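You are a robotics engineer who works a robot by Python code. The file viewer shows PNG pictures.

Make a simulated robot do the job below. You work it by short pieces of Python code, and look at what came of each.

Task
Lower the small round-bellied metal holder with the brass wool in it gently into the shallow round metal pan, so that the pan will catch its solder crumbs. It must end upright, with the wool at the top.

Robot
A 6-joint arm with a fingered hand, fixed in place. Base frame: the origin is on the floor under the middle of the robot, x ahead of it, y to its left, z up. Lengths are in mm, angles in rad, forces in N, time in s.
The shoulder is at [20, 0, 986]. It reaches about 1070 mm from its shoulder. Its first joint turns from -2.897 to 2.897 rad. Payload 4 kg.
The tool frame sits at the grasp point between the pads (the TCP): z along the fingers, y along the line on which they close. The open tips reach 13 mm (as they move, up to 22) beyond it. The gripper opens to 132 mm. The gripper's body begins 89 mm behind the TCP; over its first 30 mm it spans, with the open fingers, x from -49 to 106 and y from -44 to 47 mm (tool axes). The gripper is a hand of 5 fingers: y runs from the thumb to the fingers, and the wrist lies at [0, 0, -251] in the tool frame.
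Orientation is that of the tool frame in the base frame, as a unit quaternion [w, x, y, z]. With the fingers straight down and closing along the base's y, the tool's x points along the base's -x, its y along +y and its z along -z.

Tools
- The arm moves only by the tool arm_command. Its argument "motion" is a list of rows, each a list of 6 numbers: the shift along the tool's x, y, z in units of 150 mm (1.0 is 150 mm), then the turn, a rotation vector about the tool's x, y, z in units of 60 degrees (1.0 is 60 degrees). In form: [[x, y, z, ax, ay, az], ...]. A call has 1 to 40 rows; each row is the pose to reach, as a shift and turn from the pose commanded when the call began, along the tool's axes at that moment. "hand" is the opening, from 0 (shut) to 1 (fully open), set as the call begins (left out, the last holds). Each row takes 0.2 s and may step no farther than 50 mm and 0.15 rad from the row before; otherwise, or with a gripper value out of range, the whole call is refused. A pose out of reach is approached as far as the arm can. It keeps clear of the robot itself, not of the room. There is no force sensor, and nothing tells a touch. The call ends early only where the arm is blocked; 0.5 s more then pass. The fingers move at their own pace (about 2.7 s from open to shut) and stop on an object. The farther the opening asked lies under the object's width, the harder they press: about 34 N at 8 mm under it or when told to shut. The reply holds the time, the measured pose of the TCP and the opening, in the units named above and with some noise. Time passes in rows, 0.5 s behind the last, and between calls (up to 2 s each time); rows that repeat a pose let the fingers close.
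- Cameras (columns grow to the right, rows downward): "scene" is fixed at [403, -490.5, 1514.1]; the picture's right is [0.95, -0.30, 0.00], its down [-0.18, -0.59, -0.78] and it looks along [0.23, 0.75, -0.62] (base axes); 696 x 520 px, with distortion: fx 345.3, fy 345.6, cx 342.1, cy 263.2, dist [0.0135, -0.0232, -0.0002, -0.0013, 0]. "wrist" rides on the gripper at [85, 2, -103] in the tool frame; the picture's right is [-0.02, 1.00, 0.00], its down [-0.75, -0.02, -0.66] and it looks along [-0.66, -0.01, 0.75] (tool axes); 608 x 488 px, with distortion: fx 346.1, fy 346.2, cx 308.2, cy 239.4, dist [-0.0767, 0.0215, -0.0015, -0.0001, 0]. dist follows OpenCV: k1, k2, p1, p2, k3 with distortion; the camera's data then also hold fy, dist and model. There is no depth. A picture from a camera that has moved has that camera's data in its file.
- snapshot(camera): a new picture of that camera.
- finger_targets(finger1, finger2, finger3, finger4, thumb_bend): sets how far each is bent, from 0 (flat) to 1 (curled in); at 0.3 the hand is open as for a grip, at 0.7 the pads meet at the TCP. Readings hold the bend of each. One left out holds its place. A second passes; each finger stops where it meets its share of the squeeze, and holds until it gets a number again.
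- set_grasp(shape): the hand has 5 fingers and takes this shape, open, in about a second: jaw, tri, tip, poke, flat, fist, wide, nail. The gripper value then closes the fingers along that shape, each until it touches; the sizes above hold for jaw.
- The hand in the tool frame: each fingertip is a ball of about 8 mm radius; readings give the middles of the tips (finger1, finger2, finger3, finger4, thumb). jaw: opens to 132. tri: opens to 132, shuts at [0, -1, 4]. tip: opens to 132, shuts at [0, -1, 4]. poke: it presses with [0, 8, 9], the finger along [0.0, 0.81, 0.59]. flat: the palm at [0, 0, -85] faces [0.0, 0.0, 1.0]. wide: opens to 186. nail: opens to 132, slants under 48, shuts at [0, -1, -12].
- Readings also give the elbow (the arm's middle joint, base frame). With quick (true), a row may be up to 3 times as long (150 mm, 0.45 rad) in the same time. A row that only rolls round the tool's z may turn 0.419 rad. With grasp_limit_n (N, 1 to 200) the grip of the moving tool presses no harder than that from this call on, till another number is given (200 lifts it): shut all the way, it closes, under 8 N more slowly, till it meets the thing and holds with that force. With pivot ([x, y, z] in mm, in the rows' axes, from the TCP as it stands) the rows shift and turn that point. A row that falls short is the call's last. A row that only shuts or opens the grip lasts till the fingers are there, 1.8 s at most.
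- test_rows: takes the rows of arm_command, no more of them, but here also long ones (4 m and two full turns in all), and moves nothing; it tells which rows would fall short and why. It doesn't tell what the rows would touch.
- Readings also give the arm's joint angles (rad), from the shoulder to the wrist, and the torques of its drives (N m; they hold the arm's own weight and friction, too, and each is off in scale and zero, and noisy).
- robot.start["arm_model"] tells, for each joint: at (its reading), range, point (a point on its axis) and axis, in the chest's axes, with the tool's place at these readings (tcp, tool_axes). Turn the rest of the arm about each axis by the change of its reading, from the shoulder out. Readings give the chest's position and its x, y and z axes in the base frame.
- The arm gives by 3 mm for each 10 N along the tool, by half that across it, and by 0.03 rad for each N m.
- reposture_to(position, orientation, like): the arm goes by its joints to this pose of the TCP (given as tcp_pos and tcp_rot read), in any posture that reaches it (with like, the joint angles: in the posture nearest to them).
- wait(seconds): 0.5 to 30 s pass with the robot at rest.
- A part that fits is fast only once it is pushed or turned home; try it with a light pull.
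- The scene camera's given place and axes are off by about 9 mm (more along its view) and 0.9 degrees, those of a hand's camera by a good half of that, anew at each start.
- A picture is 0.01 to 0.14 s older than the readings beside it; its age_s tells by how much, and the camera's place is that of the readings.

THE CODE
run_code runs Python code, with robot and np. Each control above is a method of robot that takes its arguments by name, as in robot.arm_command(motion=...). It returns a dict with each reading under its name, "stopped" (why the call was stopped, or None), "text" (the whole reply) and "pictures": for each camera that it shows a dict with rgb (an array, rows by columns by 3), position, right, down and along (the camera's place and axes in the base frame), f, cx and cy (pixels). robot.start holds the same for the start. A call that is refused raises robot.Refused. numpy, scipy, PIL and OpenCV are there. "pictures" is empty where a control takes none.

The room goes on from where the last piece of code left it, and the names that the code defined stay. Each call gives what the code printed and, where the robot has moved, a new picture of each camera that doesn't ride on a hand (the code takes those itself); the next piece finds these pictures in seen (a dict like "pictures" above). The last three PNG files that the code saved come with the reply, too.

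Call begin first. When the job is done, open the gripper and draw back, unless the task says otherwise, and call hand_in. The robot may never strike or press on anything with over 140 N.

Request:
begin()

```text
The code runs in /workdir/runs/start0.
time: 0.0
tcp_pos: [42.8, 546.6, 1106.4]
tcp_rot: [-0.001, 0.0, 1.0, 0.0]
opening: 131.9
shape: jaw
bend: [0.3, 0.3, 0.3, 0.3, 0.3]
fingertips: [[35.2, 73.5, 4.6], [11.6, 73.9, 5.4], [-12.5, 73.9, 4.4], [-34.9, 74.4, 4.9], [-0.2, -76.0, 2.6]]
joint angles: [-1.527, 0.339, 0.0, 1.466, -0.002, 1.339, -0.042]
joint torques: [-0.43, -21.33, 0.11, -10.33, -0.21, -0.04, -0.02]
elbow: [27.9, 190.3, 1400.1]
chest position: [-0.7, -0.9, 985.7]
chest axes: [[1.0, 0.0, 0.0], [0.0, 1.0, 0.0], [0.0, 0.0, 1.0]]
at 0 s; pictures: scene
```

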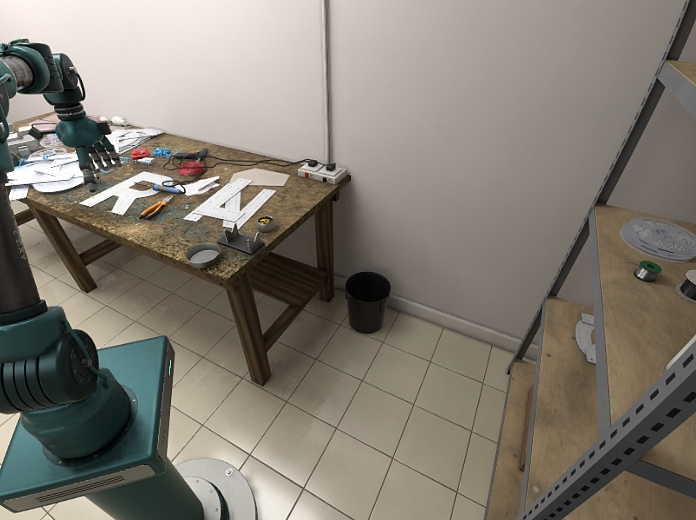

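```python
from PIL import Image
import json
print({k:v for k,v in robot.start.items() if k not in('pictures',)})
p=robot.start['pictures']['scene']
print({k:v for k,v in p.items() if k!='rgb'})
im=Image.fromarray(p['rgb'])
im.crop((150,150,330,300)).resize((1080,900),Image.LANCZOS).save('s0.png')
r=robot.snapshot(camera='wrist')
w=r['pictures']['wrist']
print({k:v for k,v in w.items() if k!='rgb'})
Image.fromarray(w['rgb']).save('w0.png')
```

```text
{'stopped': None, 'text': 'time: 0.0\ntcp_pos: [42.8, 546.6, 1106.4]\ntcp_rot: [-0.001, 0.0, 1.0, 0.0]\nopening: 131.9\nshape: jaw\nbend: [0.3, 0.3, 0.3, 0.3, 0.3]\nfingertips: [[35.2, 73.5, 4.6], [11.6, 73.9, 5.4], [-12.5, 73.9, 4.4], [-34.9, 74.4, 4.9], [-0.2, -76.0, 2.6]]\njoint angles: [-1.527, 0.339, 0.0, 1.466, -0.002, 1.339, -0.042]\njoint torques: [-0.43, -21.33, 0.11, -10.33, -0.21, -0.04, -0.02]\nelbow: [27.9, 190.3, 1400.1]\nchest position: [-0.7, -0.9, 985.7]\nchest axes: [[1.0, 0.0, 0.0], [0.0, 1.0, 0.0], [0.0, 0.0, 1.0]]', 'time': 0.0, 'tcp_pos': [42.8, 546.6, 1106.4], 'tcp_rot': [-0.001, 0.0, 1.0, 0.0], 'opening': 131.9, 'shape': 'jaw', 'bend': [0.3, 0.3, 0.3, 0.3, 0.3], 'fingertips': [[35.2, 73.5, 4.6], [11.6, 73.9, 5.4], [-12.5, 73.9, 4.4], [-34.9, 74.4, 4.9], [-0.2, -76.0, 2.6]], 'joint angles': [-1.527, 0.339, 0.0, 1.466, -0.002, 1.339, -0.042], 'joint torques': [-0.43, -21.33, 0.11, -10.33, -0.21, -0.04, -0.02], 'elbow': [27.9, 190.3, 1400.1], 'chest position': [-0.7, -0.9, 985.7], 'chest axes': [[1.0, 0.0, 0.0], [0.0, 1.0, 0.0], [0.0, 0.0, 1.0]], 'arm_model': {'at': [-1.52786, 0.3379, 0.0, 1.46573, -0.00192, 1.33797, -0.04102], 'range': [[-2.86234, 2.86234], [-1.46608, 2.05949], [0.0, 0.0], [0.03491, 2.56563], [-1.46608, 1.46608], [-2.00713, 2.00713], [-3.00197, 3.00197]], 'point': [[20.0, 0.0, -176.1],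 [20.0, 0.0, 0.0], [21.9, 45.2, 128.7], [28.1, 188.7, 415.6], [39.9, 463.5, 391.8], [43.3, 545.3, 372.4], [43.2, 545.3, 302.4]], 'axis': [[0.0, 0.0, -1.0], [-0.9991, 0.0429, 0.0], [0.0, 0.0, 0.0], [-0.9991, 0.0429, 0.0], [-0.0099, -0.2306, -0.973], [-0.9992, 0.0411, 0.0004], [-0.0004, 0.0, -1.0]], 'slides': [False, False, False, False, False, False, False], 'tcp': [43.2, 545.3, 121.1], 'tool_axes': [[-1.0, 0.0, 0.0004], [0.0, 1.0, 0.0], [-0.0004, 0.0, -1.0]]}}
{'position': array([ 403. , -490.5, 1514.1]), 'right': array([ 0.9548, -0.2974,  0.    ]), 'down': array([-0.1849, -0.5936, -0.7833]), 'along': array([ 0.2329,  0.7478, -0.6217]), 'f': 345.3, 'cx': 342.1, 'cy': 263.2, 'fy': 345.6, 'dist': array([ 0.0135, -0.0232, -0.0002, -0.0013,  0.    ]), 'model': 'radial', 'age_s': 0.02}
{'position': array([ -40.6,  546.7, 1210. ]), 'right': array([ 0.0202,  0.9998, -0.002 ]), 'down': array([ 0.7538, -0.0139,  0.6569]), 'along': array([ 0.6568, -0.0148, -0.7539]), 'f': 346.1, 'cx': 308.2, 'cy': 239.4, 'fy': 346.2, 'dist': array([-0.0767,  0.0215, -0.0015, -0.0001,  0.    ]), 'model': 'radial', 'age_s': 0.031}
at 0 s; pictures: s0.png, w0.png
```

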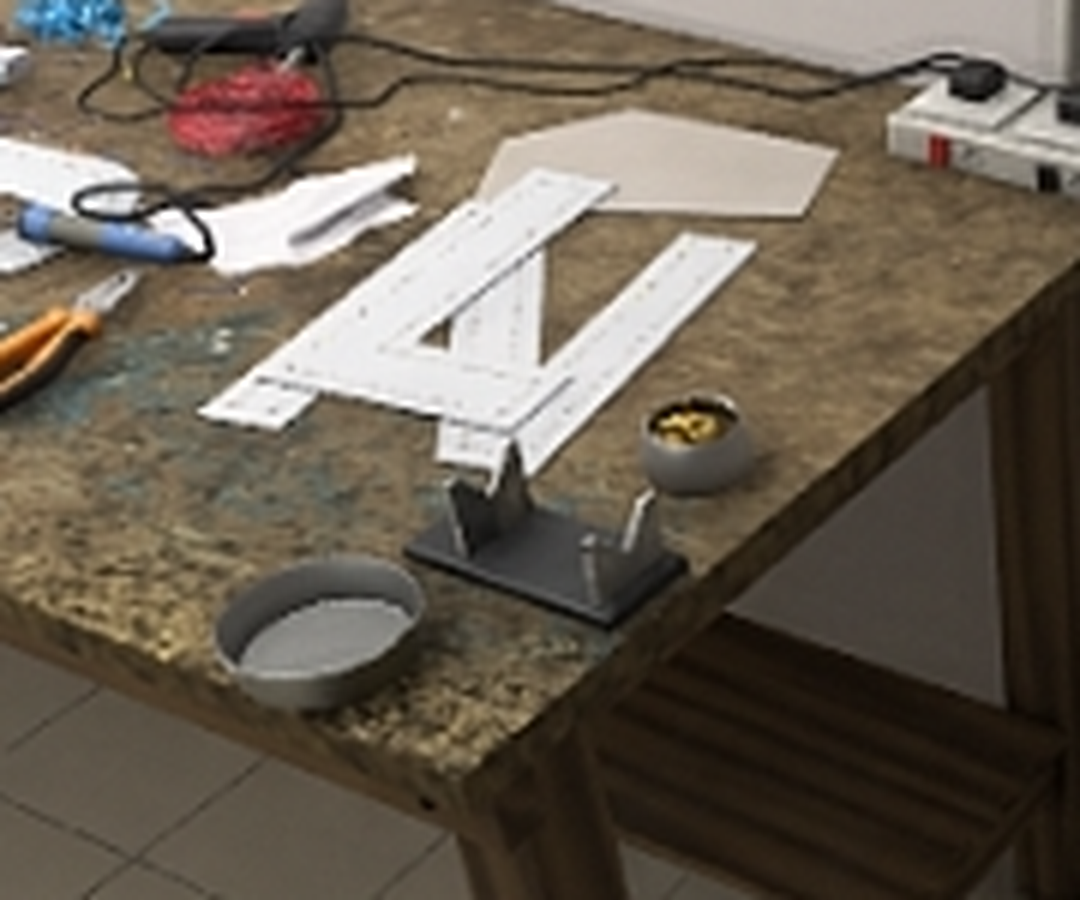

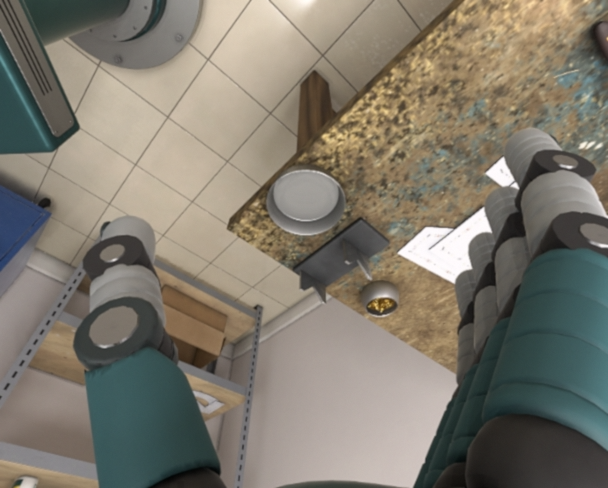

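```python
import cv2
from scipy.spatial.transform import Rotation as Rot
def ray(p,u,v):
    K=np.array([[p['f'],0,p['cx']],[0,p.get('fy',p['f']),p['cy']],[0,0,1]])
    x,y=cv2.undistortPoints(np.array([[[u,v]]],float),K,np.array(p['dist'],float))[0,0]
    d=x*p['right']+y*p['down']+p['along']
    return np.array(p['position'],float),d/np.linalg.norm(d)
def proj(p,X):
    X=np.atleast_2d(X)-p['position']
    c=np.stack([X@p['right'],X@p['down'],X@p['along']],1)
    K=np.array([[p['f'],0,p['cx']],[0,p.get('fy',p['f']),p['cy']],[0,0,1]])
    return cv2.projectPoints(c.astype(float),np.zeros(3),np.zeros(3),K,np.array(p['dist'],float))[0][:,0]
def tri(obs):
    A=np.zeros((3,3));b=np.zeros(3);rs=[]
    for p,u,v in obs:
        o,d=ray(p,u,v);M=np.eye(3)-np.outer(d,d);A+=M;b+=M@o;rs.append((o,M))
    X=np.linalg.solve(A,b)
    return X,[round(float(np.linalg.norm(M@(X-o))),1) for o,M in rs]
def onz(p,u,v,z):
    o,d=ray(p,u,v);return o+d*(z-o[2])/d[2]
def crop(p,box,s,name):
    im=Image.fromarray(p['rgb']).crop(box);im.resize((im.width*s,im.height*s),Image.LANCZOS).save(name)
S0=p;W0=w
print('holder top',tri([(S0,150+692/6,150+422/6),(W0,380,304)]))
print('pan rim',tri([(S0,150+320/6,150+618/6),(W0,306,202)]))
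print('table corner',tri([(S0,150+457/6,150+780/6),(W0,228,228)]))
crop(W0,(210,150,420,330),5,'w0c.png')
```

```text
holder top (array([457.80285576, 667.12598405, 824.29232668]), [5.2, 5.2])
pan rim (array([234.50779641, 537.81703088, 817.14053782]), [1.1, 1.1])
table corner (array([298.73169738, 411.81874207, 788.3186019 ]), [1.7, 1.7])
at 0 s; pictures: w0c.png
```

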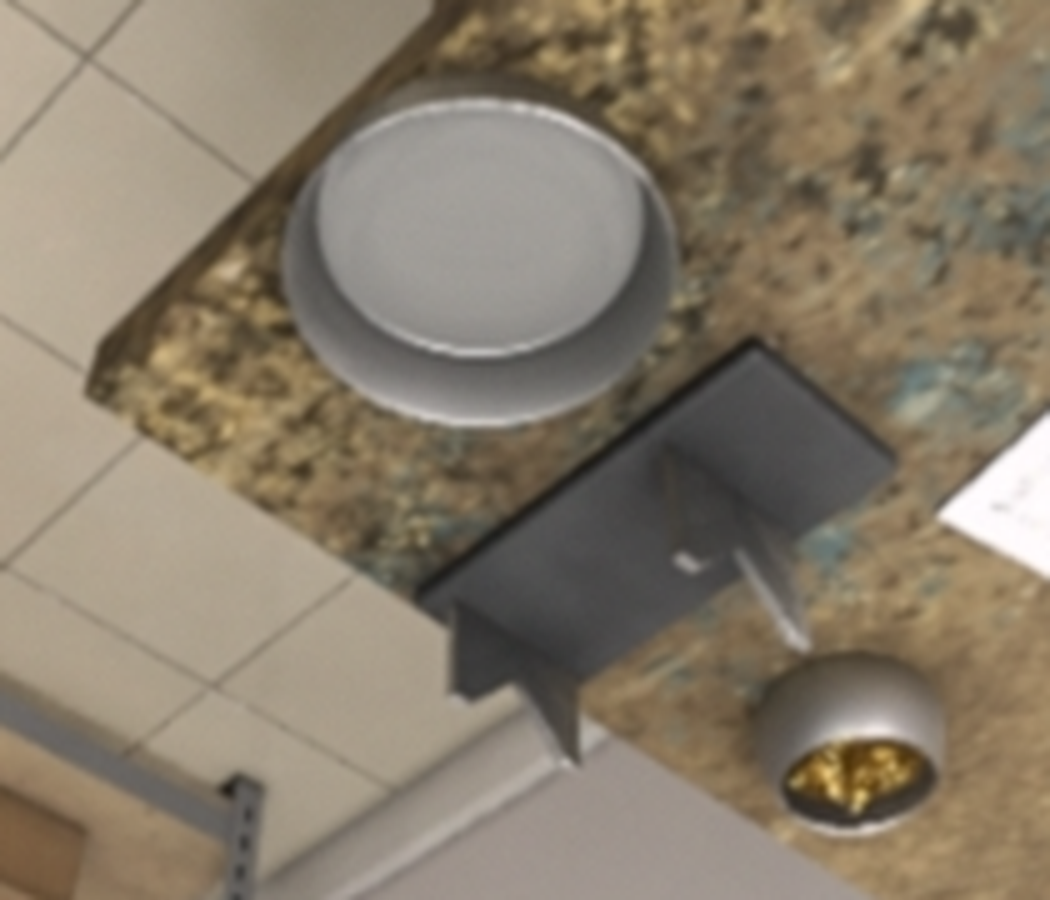

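```python
def q2R(q): return Rot.from_quat([q[1],q[2],q[3],q[0]]).as_matrix()
CP=np.array([43.0,546.0,1106.6]); CR=np.diag([-1.,1,-1])
last=None
def rows_to(pos,R,step=30,astep=0.1,hold=0):
    d=CR.T@(np.array(pos,float)-CP); rv=Rot.from_matrix(CR.T@R).as_rotvec()
    n=int(max(1,np.ceil(np.linalg.norm(d)/step),np.ceil(np.linalg.norm(rv)/astep)))
    rows=[list(np.r_[d*i/n/150,rv*i/n/(np.pi/3)]) for i in range(1,n+1)]
    return [[float(x) for x in r] for r in rows+[rows[-1]]*hold]
def show(r):
    print('t',r['time'],'pos',r['tcp_pos'],'rot',r['tcp_rot'],'open',r['opening'],'stopped',r['stopped'])
def goto(pos,R=None,step=30,astep=0.1,hold=0,**kw):
    global CP,CR,last
    if R is None:R=CR
    rows=rows_to(pos,R,step,astep,hold)
    assert len(rows)<=40,len(rows)
    r=robot.arm_command(motion=rows,**kw); last=r
    CP=np.array(pos,float);CR=R.copy()
    show(r)
    e=np.array(r['tcp_pos'])-CP; ea=Rot.from_matrix(q2R(r['tcp_rot'])@CR.T).as_rotvec()
    print('  err',e.round(1),ea.round(3),'joints',r['joint angles'])
    if r['stopped'] or np.linalg.norm(e)>6: print(r['text'])
    return r
def snap(name=None,cam='wrist'):
    p=robot.snapshot(camera=cam)['pictures'][cam]
    if name: Image.fromarray(p['rgb']).resize((p['rgb'].shape[1]*2,p['rgb'].shape[0]*2),Image.LANCZOS).save(name)
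    return p
R0=np.diag([-1.,1,-1])
def Rz(a): return Rot.from_euler('z',a,degrees=True).as_matrix()
goto([150,545,1000])
W1=snap('w1.png')
goto([330,660,1000])
W2=snap('w2.png')
```

```text
t 1.8 pos [149.0, 542.5, 998.6] rot [-0.001, 0.0, 1.0, 0.0] open 131.9 stopped None
  err [-1.  -2.5 -1.4] [0.    0.002 0.   ] joints [-1.337, 0.426, 0.0, 1.637, -0.003, 1.08, -0.232]
t 3.9 pos [331.5, 658.9, 998.1] rot [-0.001, 0.0, 1.0, -0.001] open 131.9 stopped None
  err [ 1.5 -1.1 -1.9] [-0.002  0.002  0.   ] joints [-1.127, 0.853, 0.0, 0.841, -0.01, 1.449, -0.433]
at 4 s; pictures: scene, w1.png, w2.png
```

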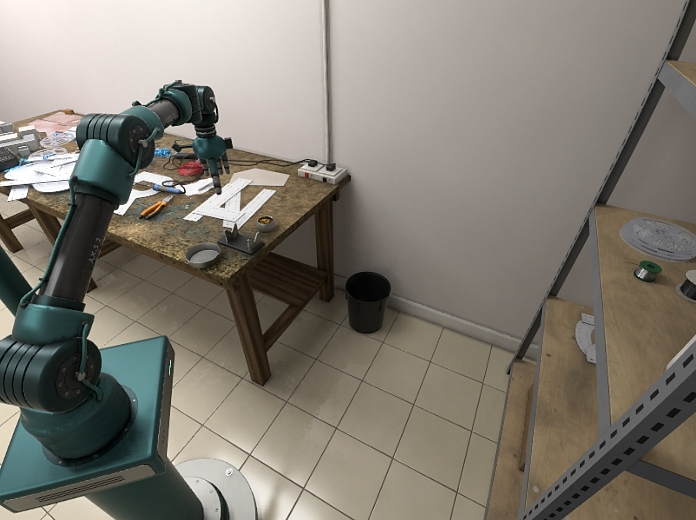

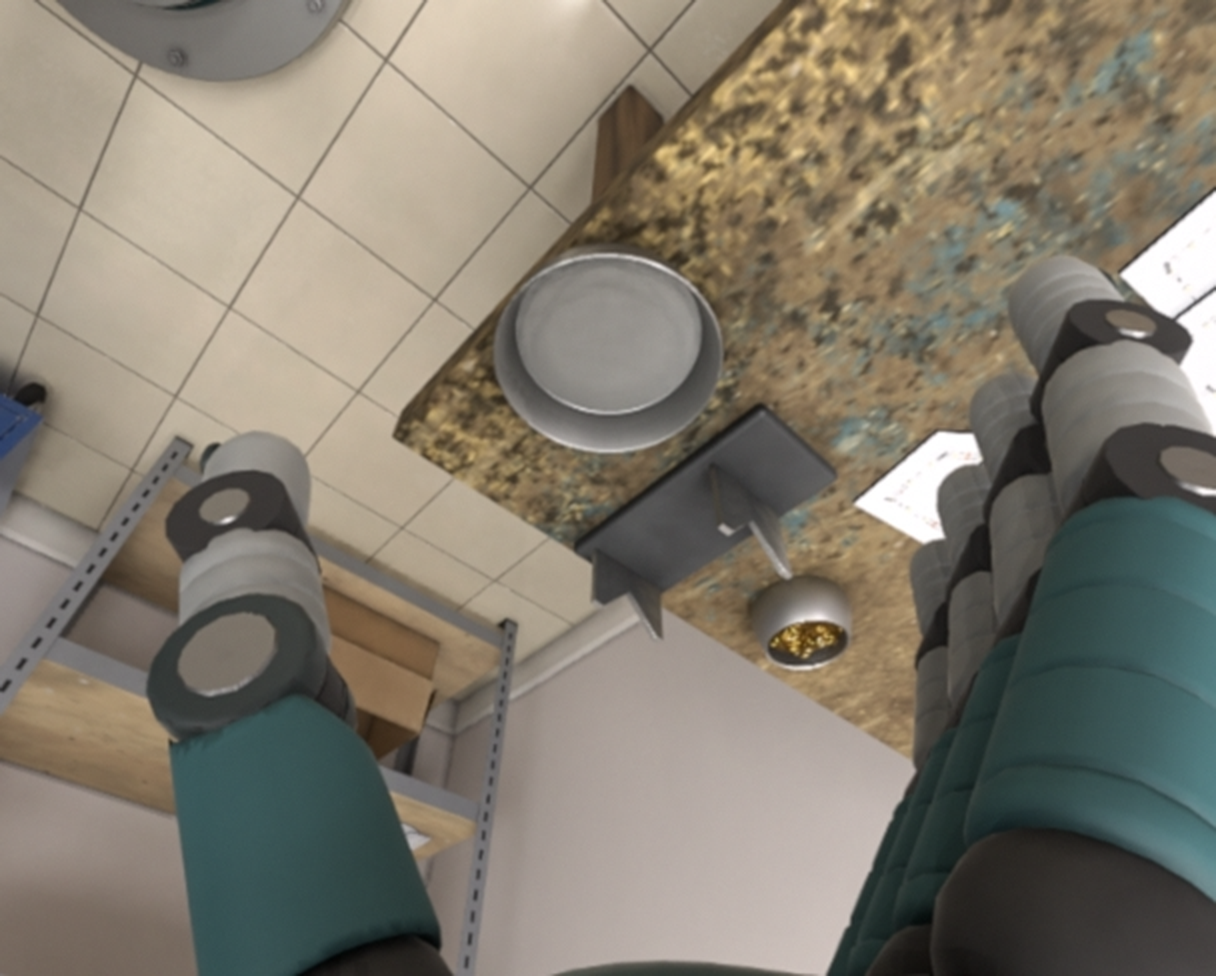

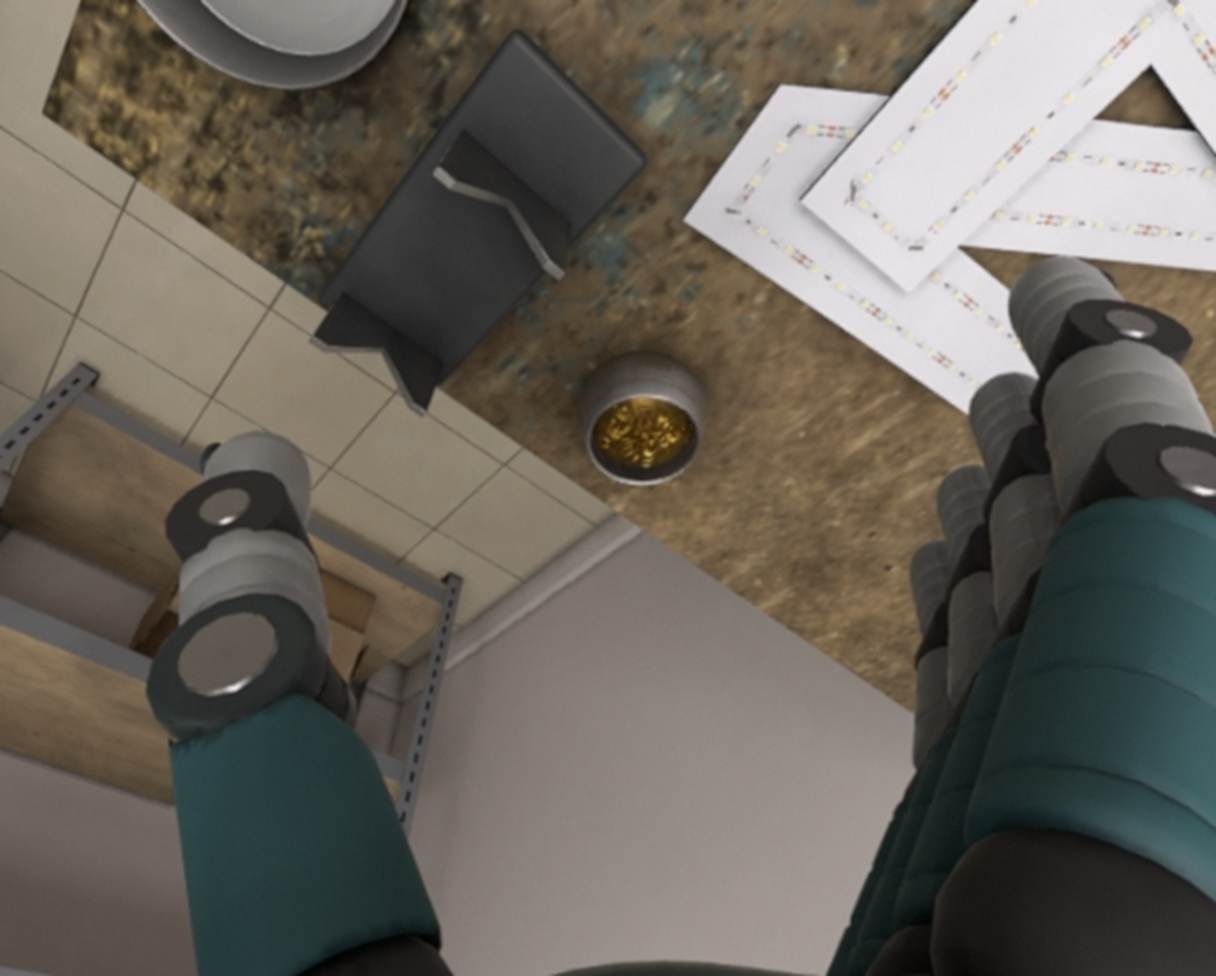

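```python
goto([390,655,930])
W3=snap('w3.png')
goto([380,600,940],Rz(50)@R0)
W4=snap('w4.png')
goto([210,500,930],Rz(50)@R0)
W5=snap('w5.png')
```

```text
t 5.1 pos [391.3, 654.8, 930.0] rot [-0.001, 0.0, 1.0, 0.0] open 131.9 stopped None
  err [ 1.3 -0.2  0. ] [0.    0.002 0.   ] joints [-1.054, 0.956, 0.0, 0.822, -0.005, 1.365, -0.511]
t 7.4 pos [379.6, 599.8, 941.0] rot [-0.001, -0.422, 0.907, 0.002] open 131.9 stopped None
  err [-0.4 -0.2  1. ] [ 0.003  0.004 -0.002] joints [-1.028, 0.785, 0.0, 1.143, -0.009, 1.213, -1.407]
t 9.3 pos [209.2, 499.8, 930.1] rot [0.001, -0.422, 0.907, 0.001] open 131.9 stopped None
  err [-0.8 -0.2  0.1] [ 0.003 -0.001 -0.002] joints [-1.206, 0.445, 0.0, 1.817, -0.002, 0.876, -1.232]
at 9 s; pictures: scene, w3.png, w4.png, w5.png
```

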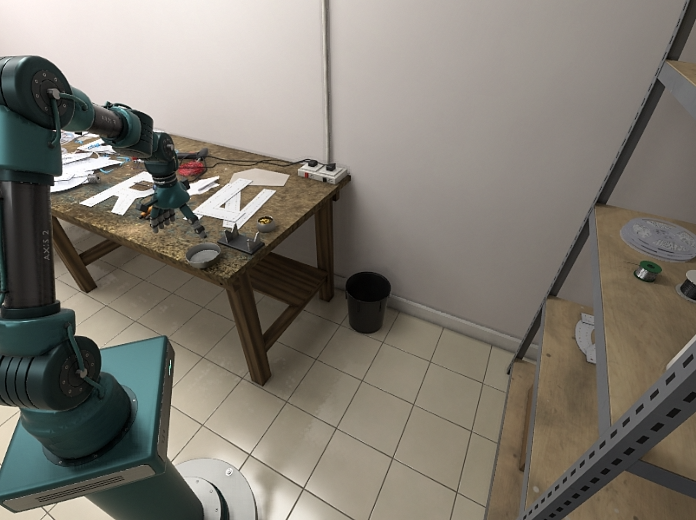

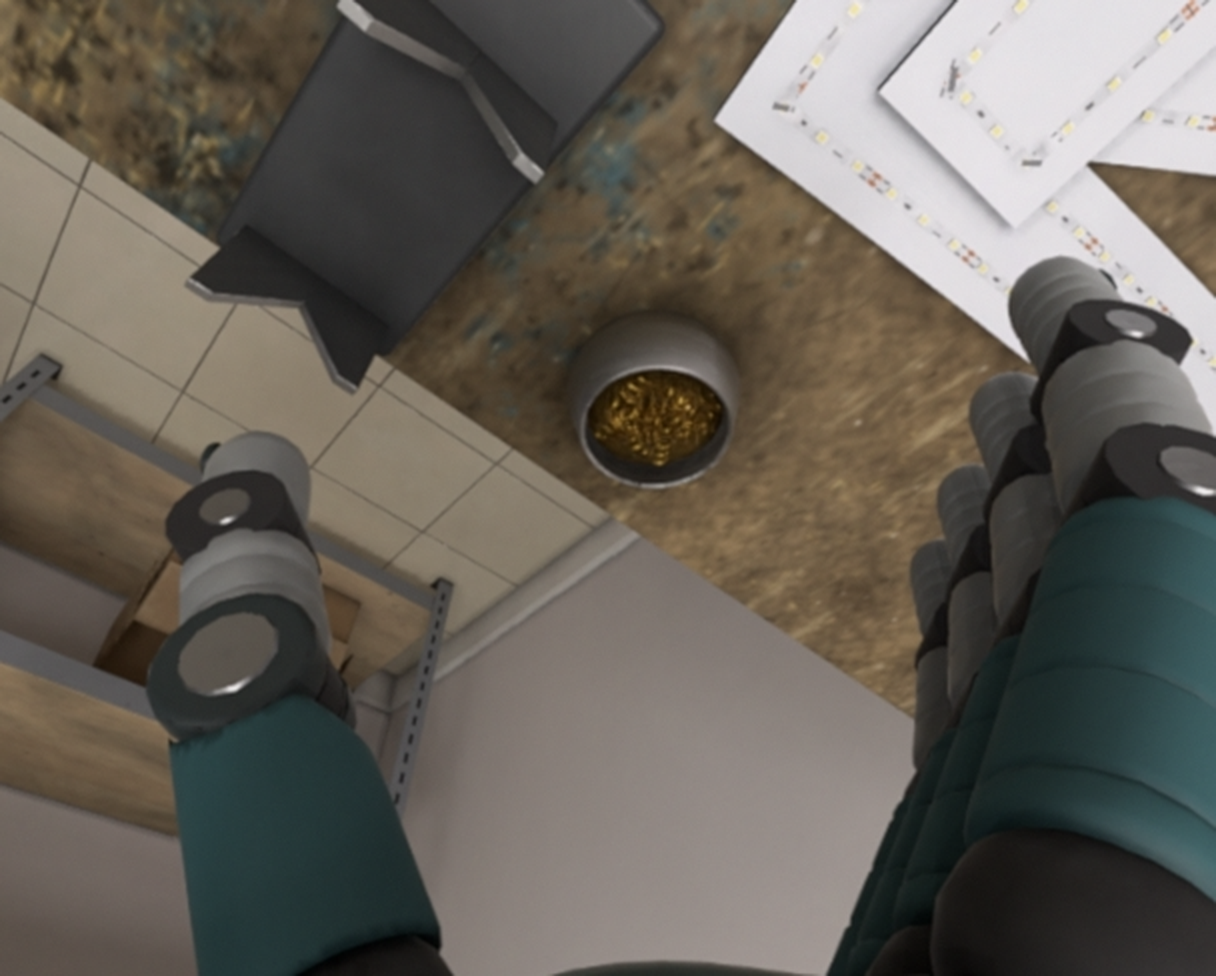

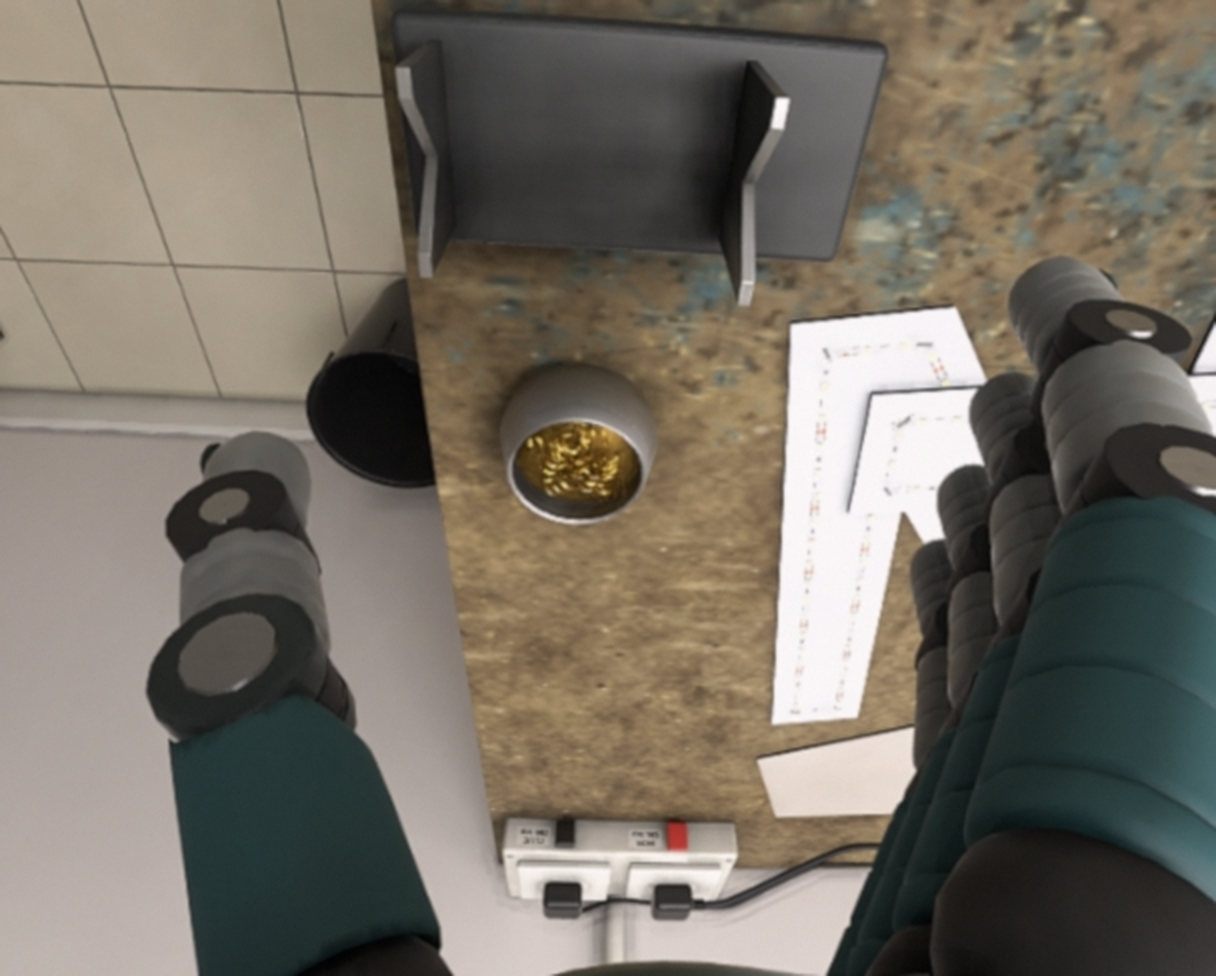

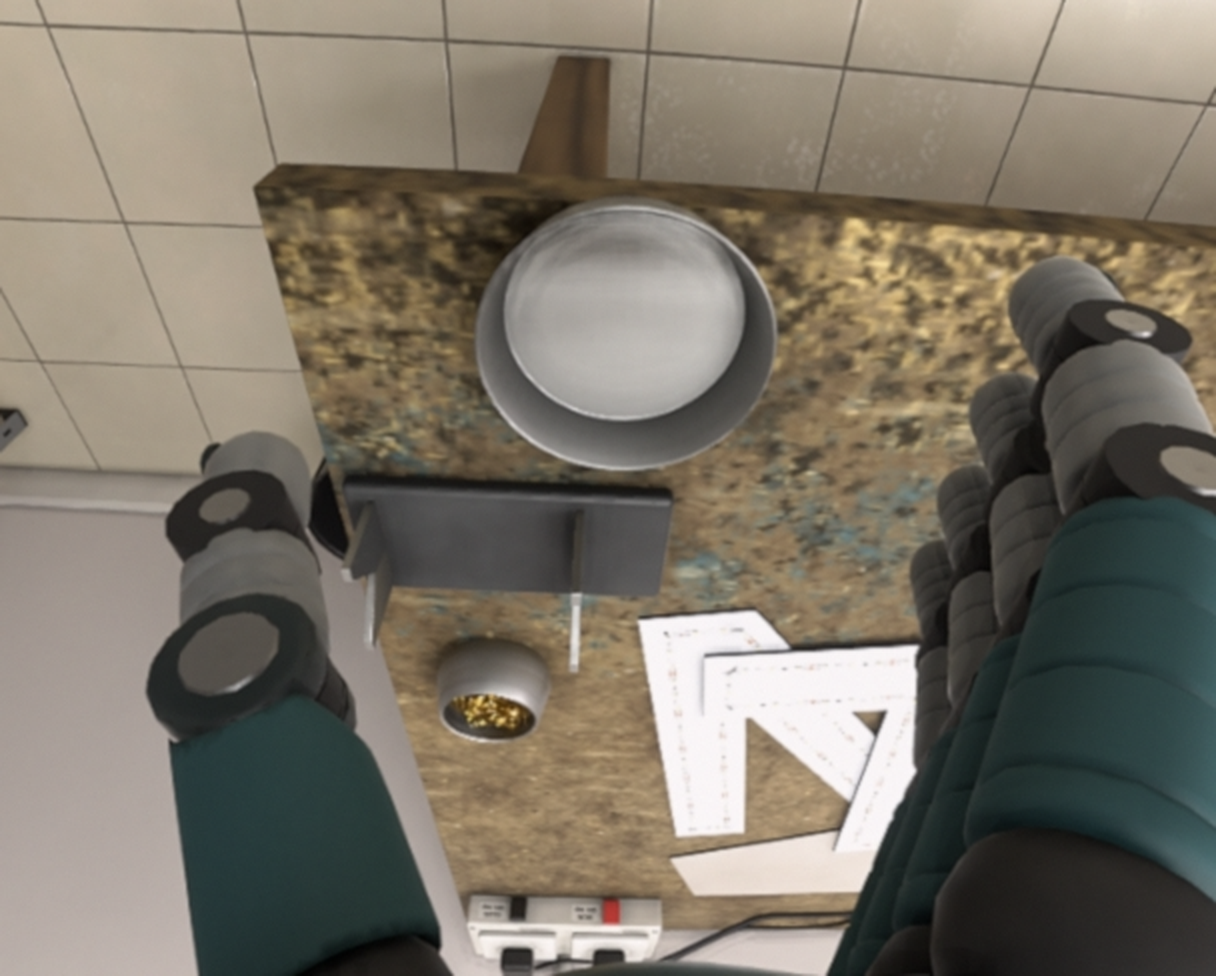

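```python
from scipy.optimize import least_squares
views=[W0,W1,W2,W3,W4,W5]
def h(U,V): return ((U+.5)/2-.5,(V+.5)/2-.5)
# plane-rectified matching
def topview(p,z=785,x0=100,x1=650,y0=380,y1=950,s=2):
    xs=np.arange(x0,x1,1/s);ys=np.arange(y0,y1,1/s)
    X,Y=np.meshgrid(xs,ys[::-1]);P=np.c_[X.ravel(),Y.ravel(),np.full(X.size,z)]
    c=P-p['position'];c=np.stack([c@p['right'],c@p['down'],c@p['along']],1)
    x=c[:,0]/c[:,2];y=c[:,1]/c[:,2];r2=x*x+y*y;k1,k2,p1,p2,k3=p['dist']
    f=1+k1*r2+k2*r2*r2
    u=p['f']*(x*f+2*p1*x*y+p2*(r2+2*x*x))+p['cx'];v=p['fy']*(y*f+p1*(r2+2*y*y)+2*p2*x*y)+p['cy']
    u[(c[:,2]<10)|(r2>2)]=-100
    u=u.reshape(X.shape).astype('f4');v=v.reshape(X.shape).astype('f4')
    return cv2.remap(p['rgb'],u,v,cv2.INTER_CUBIC),u,v
T=[topview(p) for p in views]
sift=cv2.SIFT_create(contrastThreshold=0.015)
F=[sift.detectAndCompute(cv2.cvtColor(t[0],cv2.COLOR_RGB2GRAY),None) for t in T]
M=[]
for i in range(6):
  for j in range(i+1,6):
    ms=cv2.BFMatcher().knnMatch(F[i][1],F[j][1],k=2);g=[]
    for a,b in ms:
        pa=np.array(F[i][0][a.queryIdx].pt);pb=np.array(F[j][0][a.trainIdx].pt)
        if a.distance<0.75*b.distance and np.linalg.norm(pa-pb)<30: g.append((pa,pb))
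    if len(g)<8: print(i,j,len(g));continue
    A=np.array([x[0] for x in g]);B=np.array([x[1] for x in g])
    H,inl=cv2.findHomography(A,B,cv2.RANSAC,2.0);inl=inl.ravel()>0
    print(i,j,len(g),inl.sum(),(B-A)[inl].mean(0).round(1)/2)
    for a,b in zip(A[inl],B[inl]):
        ga=[float(cv2.getRectSubPix(T[i][k],(1,1),tuple(map(float,a)))[0,0]) for k in(1,2)]
        gb=[float(cv2.getRectSubPix(T[j][k],(1,1),tuple(map(float,b)))[0,0]) for k in(1,2)]
        M.append((i,j,*ga,*gb))
M=np.array(M)
Image.fromarray(np.vstack([np.hstack([t[0] for t in T[:3]]),np.hstack([t[0] for t in T[3:]])])).resize((1650,1140)).save('top.png')
def corr(p,x):
    Rc=np.c_[p['right'],p['down'],p['along']];q=dict(p)
    Rn=Rc@Rot.from_rotvec(x[3:6]).as_matrix()
    q['position']=p['position']+Rc@x[:3];q['right'],q['down'],q['along']=Rn.T
    return q
def onzs(p,uv,z):
    K=np.array([[p['f'],0,p['cx']],[0,p['fy'],p['cy']],[0,0,1]])
    n=cv2.undistortPoints(np.array(uv,float).reshape(-1,1,2),K,np.array(p['dist'],float))[:,0]
    d=n[:,:1]*p['right']+n[:,1:]*p['down']+p['along']
    return p['position']+d*((z-p['position'][2])/d[:,2:])
def res(x):
    vs=[corr(corr(p,x[:6]),x[7+6*k:13+6*k]) for k,p in enumerate(views)];out=[]
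    for i in range(6):
      for j in range(i+1,6):
        m=M[(M[:,0]==i)&(M[:,1]==j)]
        if len(m): out.append(((onzs(vs[i],m[:,2:4],x[6])-onzs(vs[j],m[:,4:6],x[6]))[:,:2]).ravel()/0.8)
    out+= [x[:3]/3,x[3:6]/0.006,(x[7:].reshape(6,6)/np.array([.6,.6,.6,.002,.002,.002])).ravel()]
    return np.concatenate(out)
x0=np.zeros(43);x0[6]=785
sol=least_squares(res,x0,loss='soft_l1',x_scale=np.r_[1,1,1,.003,.003,.003,1,np.tile([1,1,1,.003,.003,.003],6)])
print(sol.x[:7].round(4),np.std(sol.fun));print(sol.x[7:].reshape(6,6).round(4))
cov=np.linalg.inv(sol.jac.T@sol.jac);print(np.sqrt(np.diag(cov))[:7])
```

```text
0 1 826 765 [ 1.85 -1.2 ]
0 2 142 122 [ 4.65 -2.6 ]
0 3 61 54 [ 6.35 -0.65]
0 4 124 89 [ 1.15 -1.85]
0 5 463 424 [-0.  -0.3]
1 2 225 217 [ 2.75 -1.  ]
1 3 91 88 [4.2 0.8]
1 4 182 162 [-0.9 -0.9]
1 5 673 652 [-1.75  0.6 ]
2 3 387 353 [1.25 2.15]
2 4 301 276 [-3.25  1.55]
2 5 300 256 [-4.75  1.3 ]
3 4 191 180 [-4.6  -0.75]
3 5 110 92 [-6.2  -0.55]
4 5 220 191 [-1.95  2.7 ]
[-2.065500e+00 -3.512000e+00 -2.780700e+00 -5.200000e-03 -1.900000e-03
  6.000000e-04  7.832355e+02] 0.31109110766154785
[[ 4.6050e-01 -1.3670e-01  8.8280e-01 -1.1000e-03  1.2000e-03  1.3000e-03]
 [-4.9400e-02  4.2100e-01 -1.6200e-01  5.0000e-04 -1.1000e-03 -4.0000e-04]
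 [-5.9540e-01 -1.7790e-01  3.4810e-01  2.0000e-04 -1.7000e-03  7.0000e-04]
 [ 2.2110e-01 -8.6880e-01 -4.0450e-01 -3.0000e-04  1.3000e-03  7.0000e-04]
 [ 4.8500e-02 -9.3000e-03  1.4570e-01 -9.0000e-04 -1.2000e-03 -1.2000e-03]
 [-2.3350e-01  4.7300e-01 -1.1215e+00  1.0000e-03  1.2000e-03 -9.0000e-04]]
[8.88646692e-01 3.46288998e+00 3.87623242e+00 1.04955637e-03
 1.84538449e-03 1.89049667e-03 5.18477714e+00]
at 9 s; pictures: top.png
```

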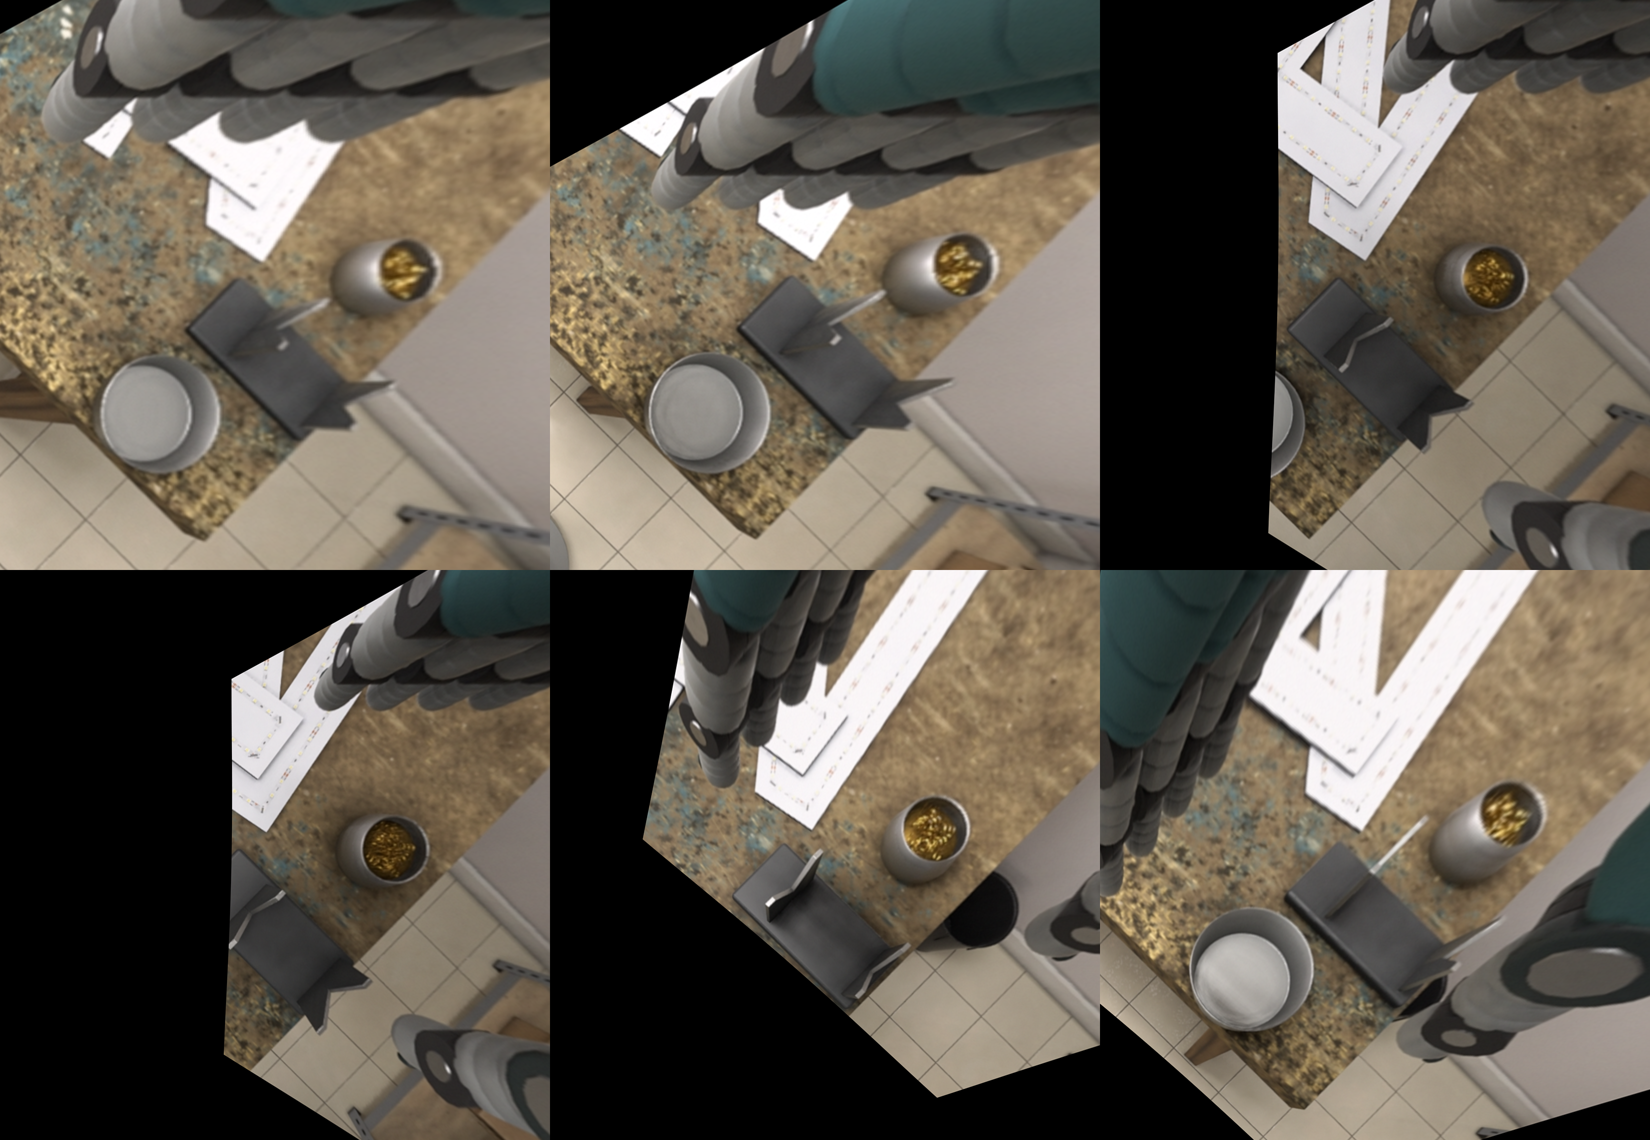

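```python
X=sol.x
V=[corr(corr(p,X[:6]),X[7+6*k:13+6*k]) for k,p in enumerate(views)]
def fitcirc(obs,x0):
    def f(x):
        return np.concatenate([np.linalg.norm(onzs(p,[h(*q) for q in pts],x[2])[:,:2]-x[:2],axis=1)-x[3] for p,pts in obs])
    s=least_squares(f,x0);return s.x.round(1),np.std(s.fun).round(2)
print('holder rim outer',fitcirc([(V[1],[(765,642),(851,638),(808,670),(806,617)]),(V[2],[(586,438),(704,438),(644,485),(645,392)]),(V[3],[(579,422),(735,422),(655,488),(657,364)]),(V[4],[(507,468),(648,468),(577,524),(577,416)]),(V[5],[(440,712),(541,714),(490,742),(490,689)])],[458,667,825,27]))
print('pan rim',fitcirc([(V[1],[(494,352),(723,350),(610,453),(608,253)]),(V[5],[(476,340),(777,335),(628,470),(625,203)]),(V[2],[(295,88),(140,0),(406,0)])],[235,538,815,55]))
print('pan floor',fitcirc([(V[1],[(516,330),(701,330),(610,413)]),(V[5],[(505,315),(745,315),(626,419)]),(V[2],[(305,54),(202,0),(393,0)])],[235,538,785,45]))
for n,o in dict(postA=[(2,558,274),(3,536,178),(4,745,302),(5,574,668),(1,787,576)],postB=[(2,422,411),(3,352,390),(4,426,275),(5,371,645),(1,658,637)],postC=[(2,437,174),(4,782,100),(1,724,529)],postD=[(2,314,341),(3,190,285),(4,403,68)]).items():
    print(n,tri([(V[k],*h(u,v)) for k,u,v in o]))
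crop(W4,(230,165,350,280),8,'a.png');crop(W5,(200,300,295,390),10,'b.png');crop(W1,(360,270,445,350),10,'c.png')
```

```text
holder rim outer (array([465.1, 667.2, 818.6,  30.7]), np.float64(0.91))
pan rim (array([240.8, 534.9, 811.1,  55.8]), np.float64(0.5))
pan floor (array([241. , 534.6, 786.4,  47.6]), np.float64(0.16))
postA (array([359.72866651, 632.62332006, 846.34614411]), [0.3, 0.7, 0.7, 0.8, 0.4])
postB (array([430.86626537, 562.18293254, 836.92035683]), [0.5, 0.8, 1.3, 0.7, 1.5])
postC (array([319.28046444, 592.26801793, 848.23911411]), [0.3, 0.9, 0.9])
postD (array([390.35513004, 521.78074943, 838.39158125]), [0.7, 0.3, 0.9])
at 9 s; pictures: a.png, b.png, c.png
```

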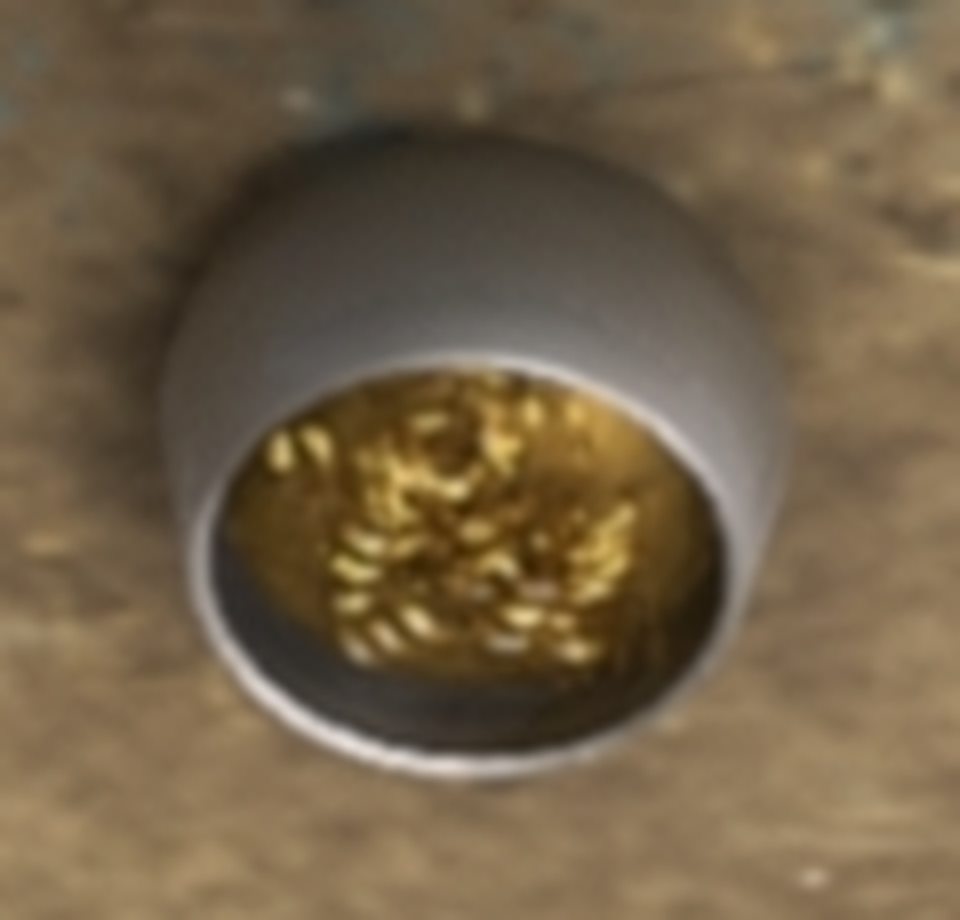

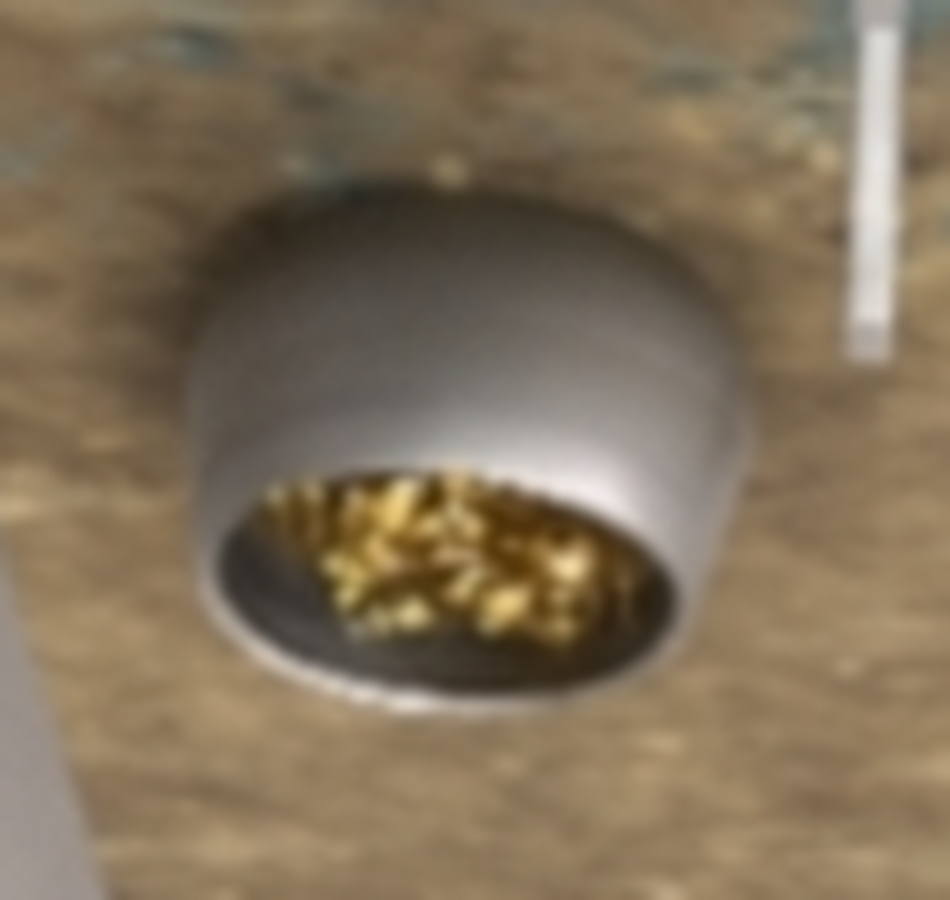

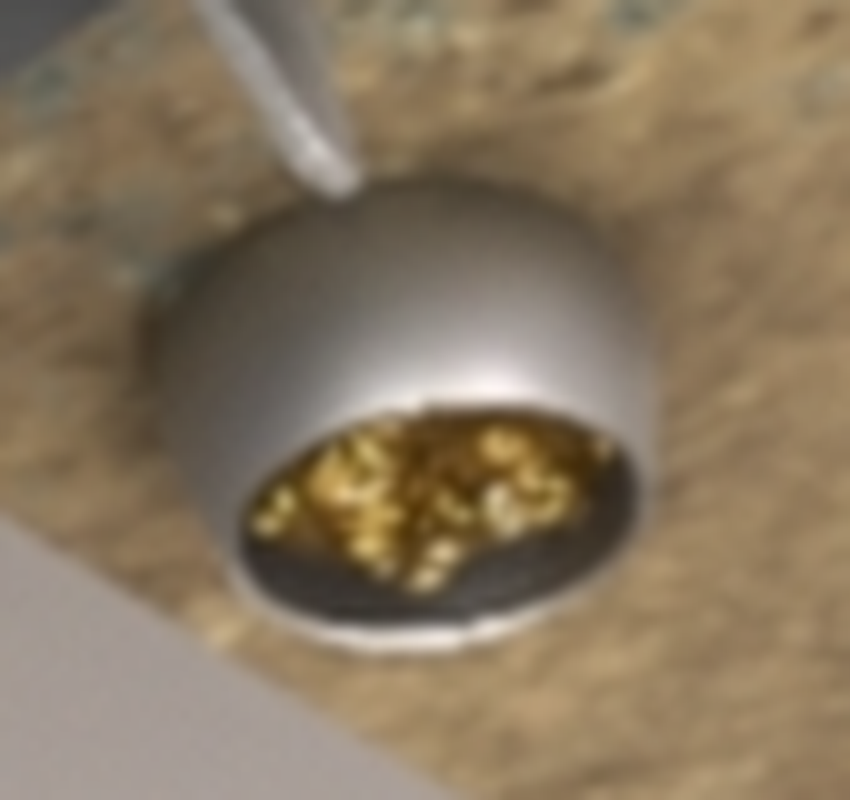

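```python
def Ry(a): return Rot.from_euler('y',a,degrees=True).as_matrix()
def Rx(a): return Rot.from_euler('x',a,degrees=True).as_matrix()
RA=Rz(50)@R0
goto([290,590,925],RA@Ry(28),hold=2)
W6=snap('w6.png')
goto([400,610,915],RA@Ry(-25),hold=2)
W7=snap('w7.png')
goto([370,600,930],RA@Rx(20),hold=2)
W8=snap('w8.png')
```

```text
t 10.8 pos [267.0, 562.5, 926.3] rot [-0.151, -0.416, 0.894, -0.072] open 131.9 stopped None
  err [-23.  -27.5   1.3] [ 0.115 -0.101 -0.001] joints [-1.045, 0.845, 0.0, 1.126, -0.705, 1.484, -0.702]
time: 10.8
tcp_pos: [267.0, 562.5, 926.3]
tcp_rot: [-0.151, -0.416, 0.894, -0.072]
opening: 131.9
shape: jaw
bend: [0.3, 0.3, 0.3, 0.3, 0.3]
fingertips: [[35.2, 73.5, 4.6], [11.6, 73.9, 5.4], [-12.5, 73.9, 4.4], [-34.9, 74.4, 4.9], [-0.2, -76.0, 2.6]]
joint angles: [-1.045, 0.845, 0.0, 1.126, -0.705, 1.484, -0.702]
joint torques: [-0.33, -32.17, -0.3, -8.62, -0.67, 0.17, 0.03]
elbow: [207.9, 318.2, 1258.0]
out of reach, approached as far as the arm can: row 4 (row 4: the arm can't take that pose from this posture; short by 13.0 mm and 0.052 rad)
joints allow a turn about the tool's z of: [3.665, -2.618]
chest position: [-0.7, -0.9, 985.7]
chest axes: [[1.0, -0.0001, 0.0], [0.0001, 1.0, 0.0], [0.0, 0.0, 1.0]]
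t 13.4 pos [377.2, 583.5, 929.1] rot [0.263, -0.404, 0.867, 0.124] open 131.9 stopped None
  err [-22.8 -26.5  14.1] [ 0.12  -0.097  0.   ] joints [-1.077, 0.524, 0.0, 1.82, 0.115, 0.215, -1.422]
time: 13.4
tcp_pos: [377.2, 583.5, 929.1]
tcp_rot: [0.263, -0.404, 0.867, 0.124]
opening: 131.9
shape: jaw
bend: [0.3, 0.3, 0.3, 0.3, 0.3]
fingertips: [[35.2, 73.5, 4.6], [11.6, 73.9, 5.4], [-12.5, 73.9, 4.4], [-34.9, 74.4, 4.9], [-0.2, -76.0, 2.6]]
joint angles: [-1.077, 0.524, 0.0, 1.82, 0.115, 0.215, -1.422]
joint torques: [-0.67, -25.3, -0.34, -8.79, 0.1, -0.9, 0.01]
elbow: [145.2, 231.2, 1359.5]
joints allow a turn about the tool's z of: [4.363, -1.571]
chest position: [-0.7, -0.9, 985.7]
chest axes: [[1.0, 0.0, 0.0], [0.0, 1.0, 0.0], [0.0, 0.0, 1.0]]
t 15.2 pos [345.6, 572.9, 937.9] rot [0.139, -0.402, 0.896, -0.124] open 131.9 stopped None
  err [-24.4 -27.1   7.9] [ 0.118 -0.093 -0.003] joints [-1.276, 0.714, 0.0, 1.367, 0.682, 0.951, -1.724]
time: 15.2
tcp_pos: [345.6, 572.9, 937.9]
tcp_rot: [0.139, -0.402, 0.896, -0.124]
opening: 131.9
shape: jaw
bend: [0.3, 0.3, 0.3, 0.3, 0.3]
fingertips: [[35.2, 73.5, 4.6], [11.6, 73.9, 5.4], [-12.5, 73.9, 4.4], [-34.9, 74.4, 4.9], [-0.2, -76.0, 2.6]]
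joint angles: [-1.276, 0.714, 0.0, 1.367, 0.682, 0.951, -1.724]
joint torques: [-0.83, -29.7, -0.08, -9.14, 0.43, -0.37, -0.08]
elbow: [117.4, 314.7, 1301.9]
joints allow a turn about the tool's z of: [4.712, -1.222]
chest position: [-0.7, -0.9, 985.7]
chest axes: [[1.0, 0.0001, 0.0], [-0.0001, 1.0, 0.0], [0.0, 0.0, 1.0]]
at 15 s; pictures: scene, w6.png, w7.png, w8.png
```

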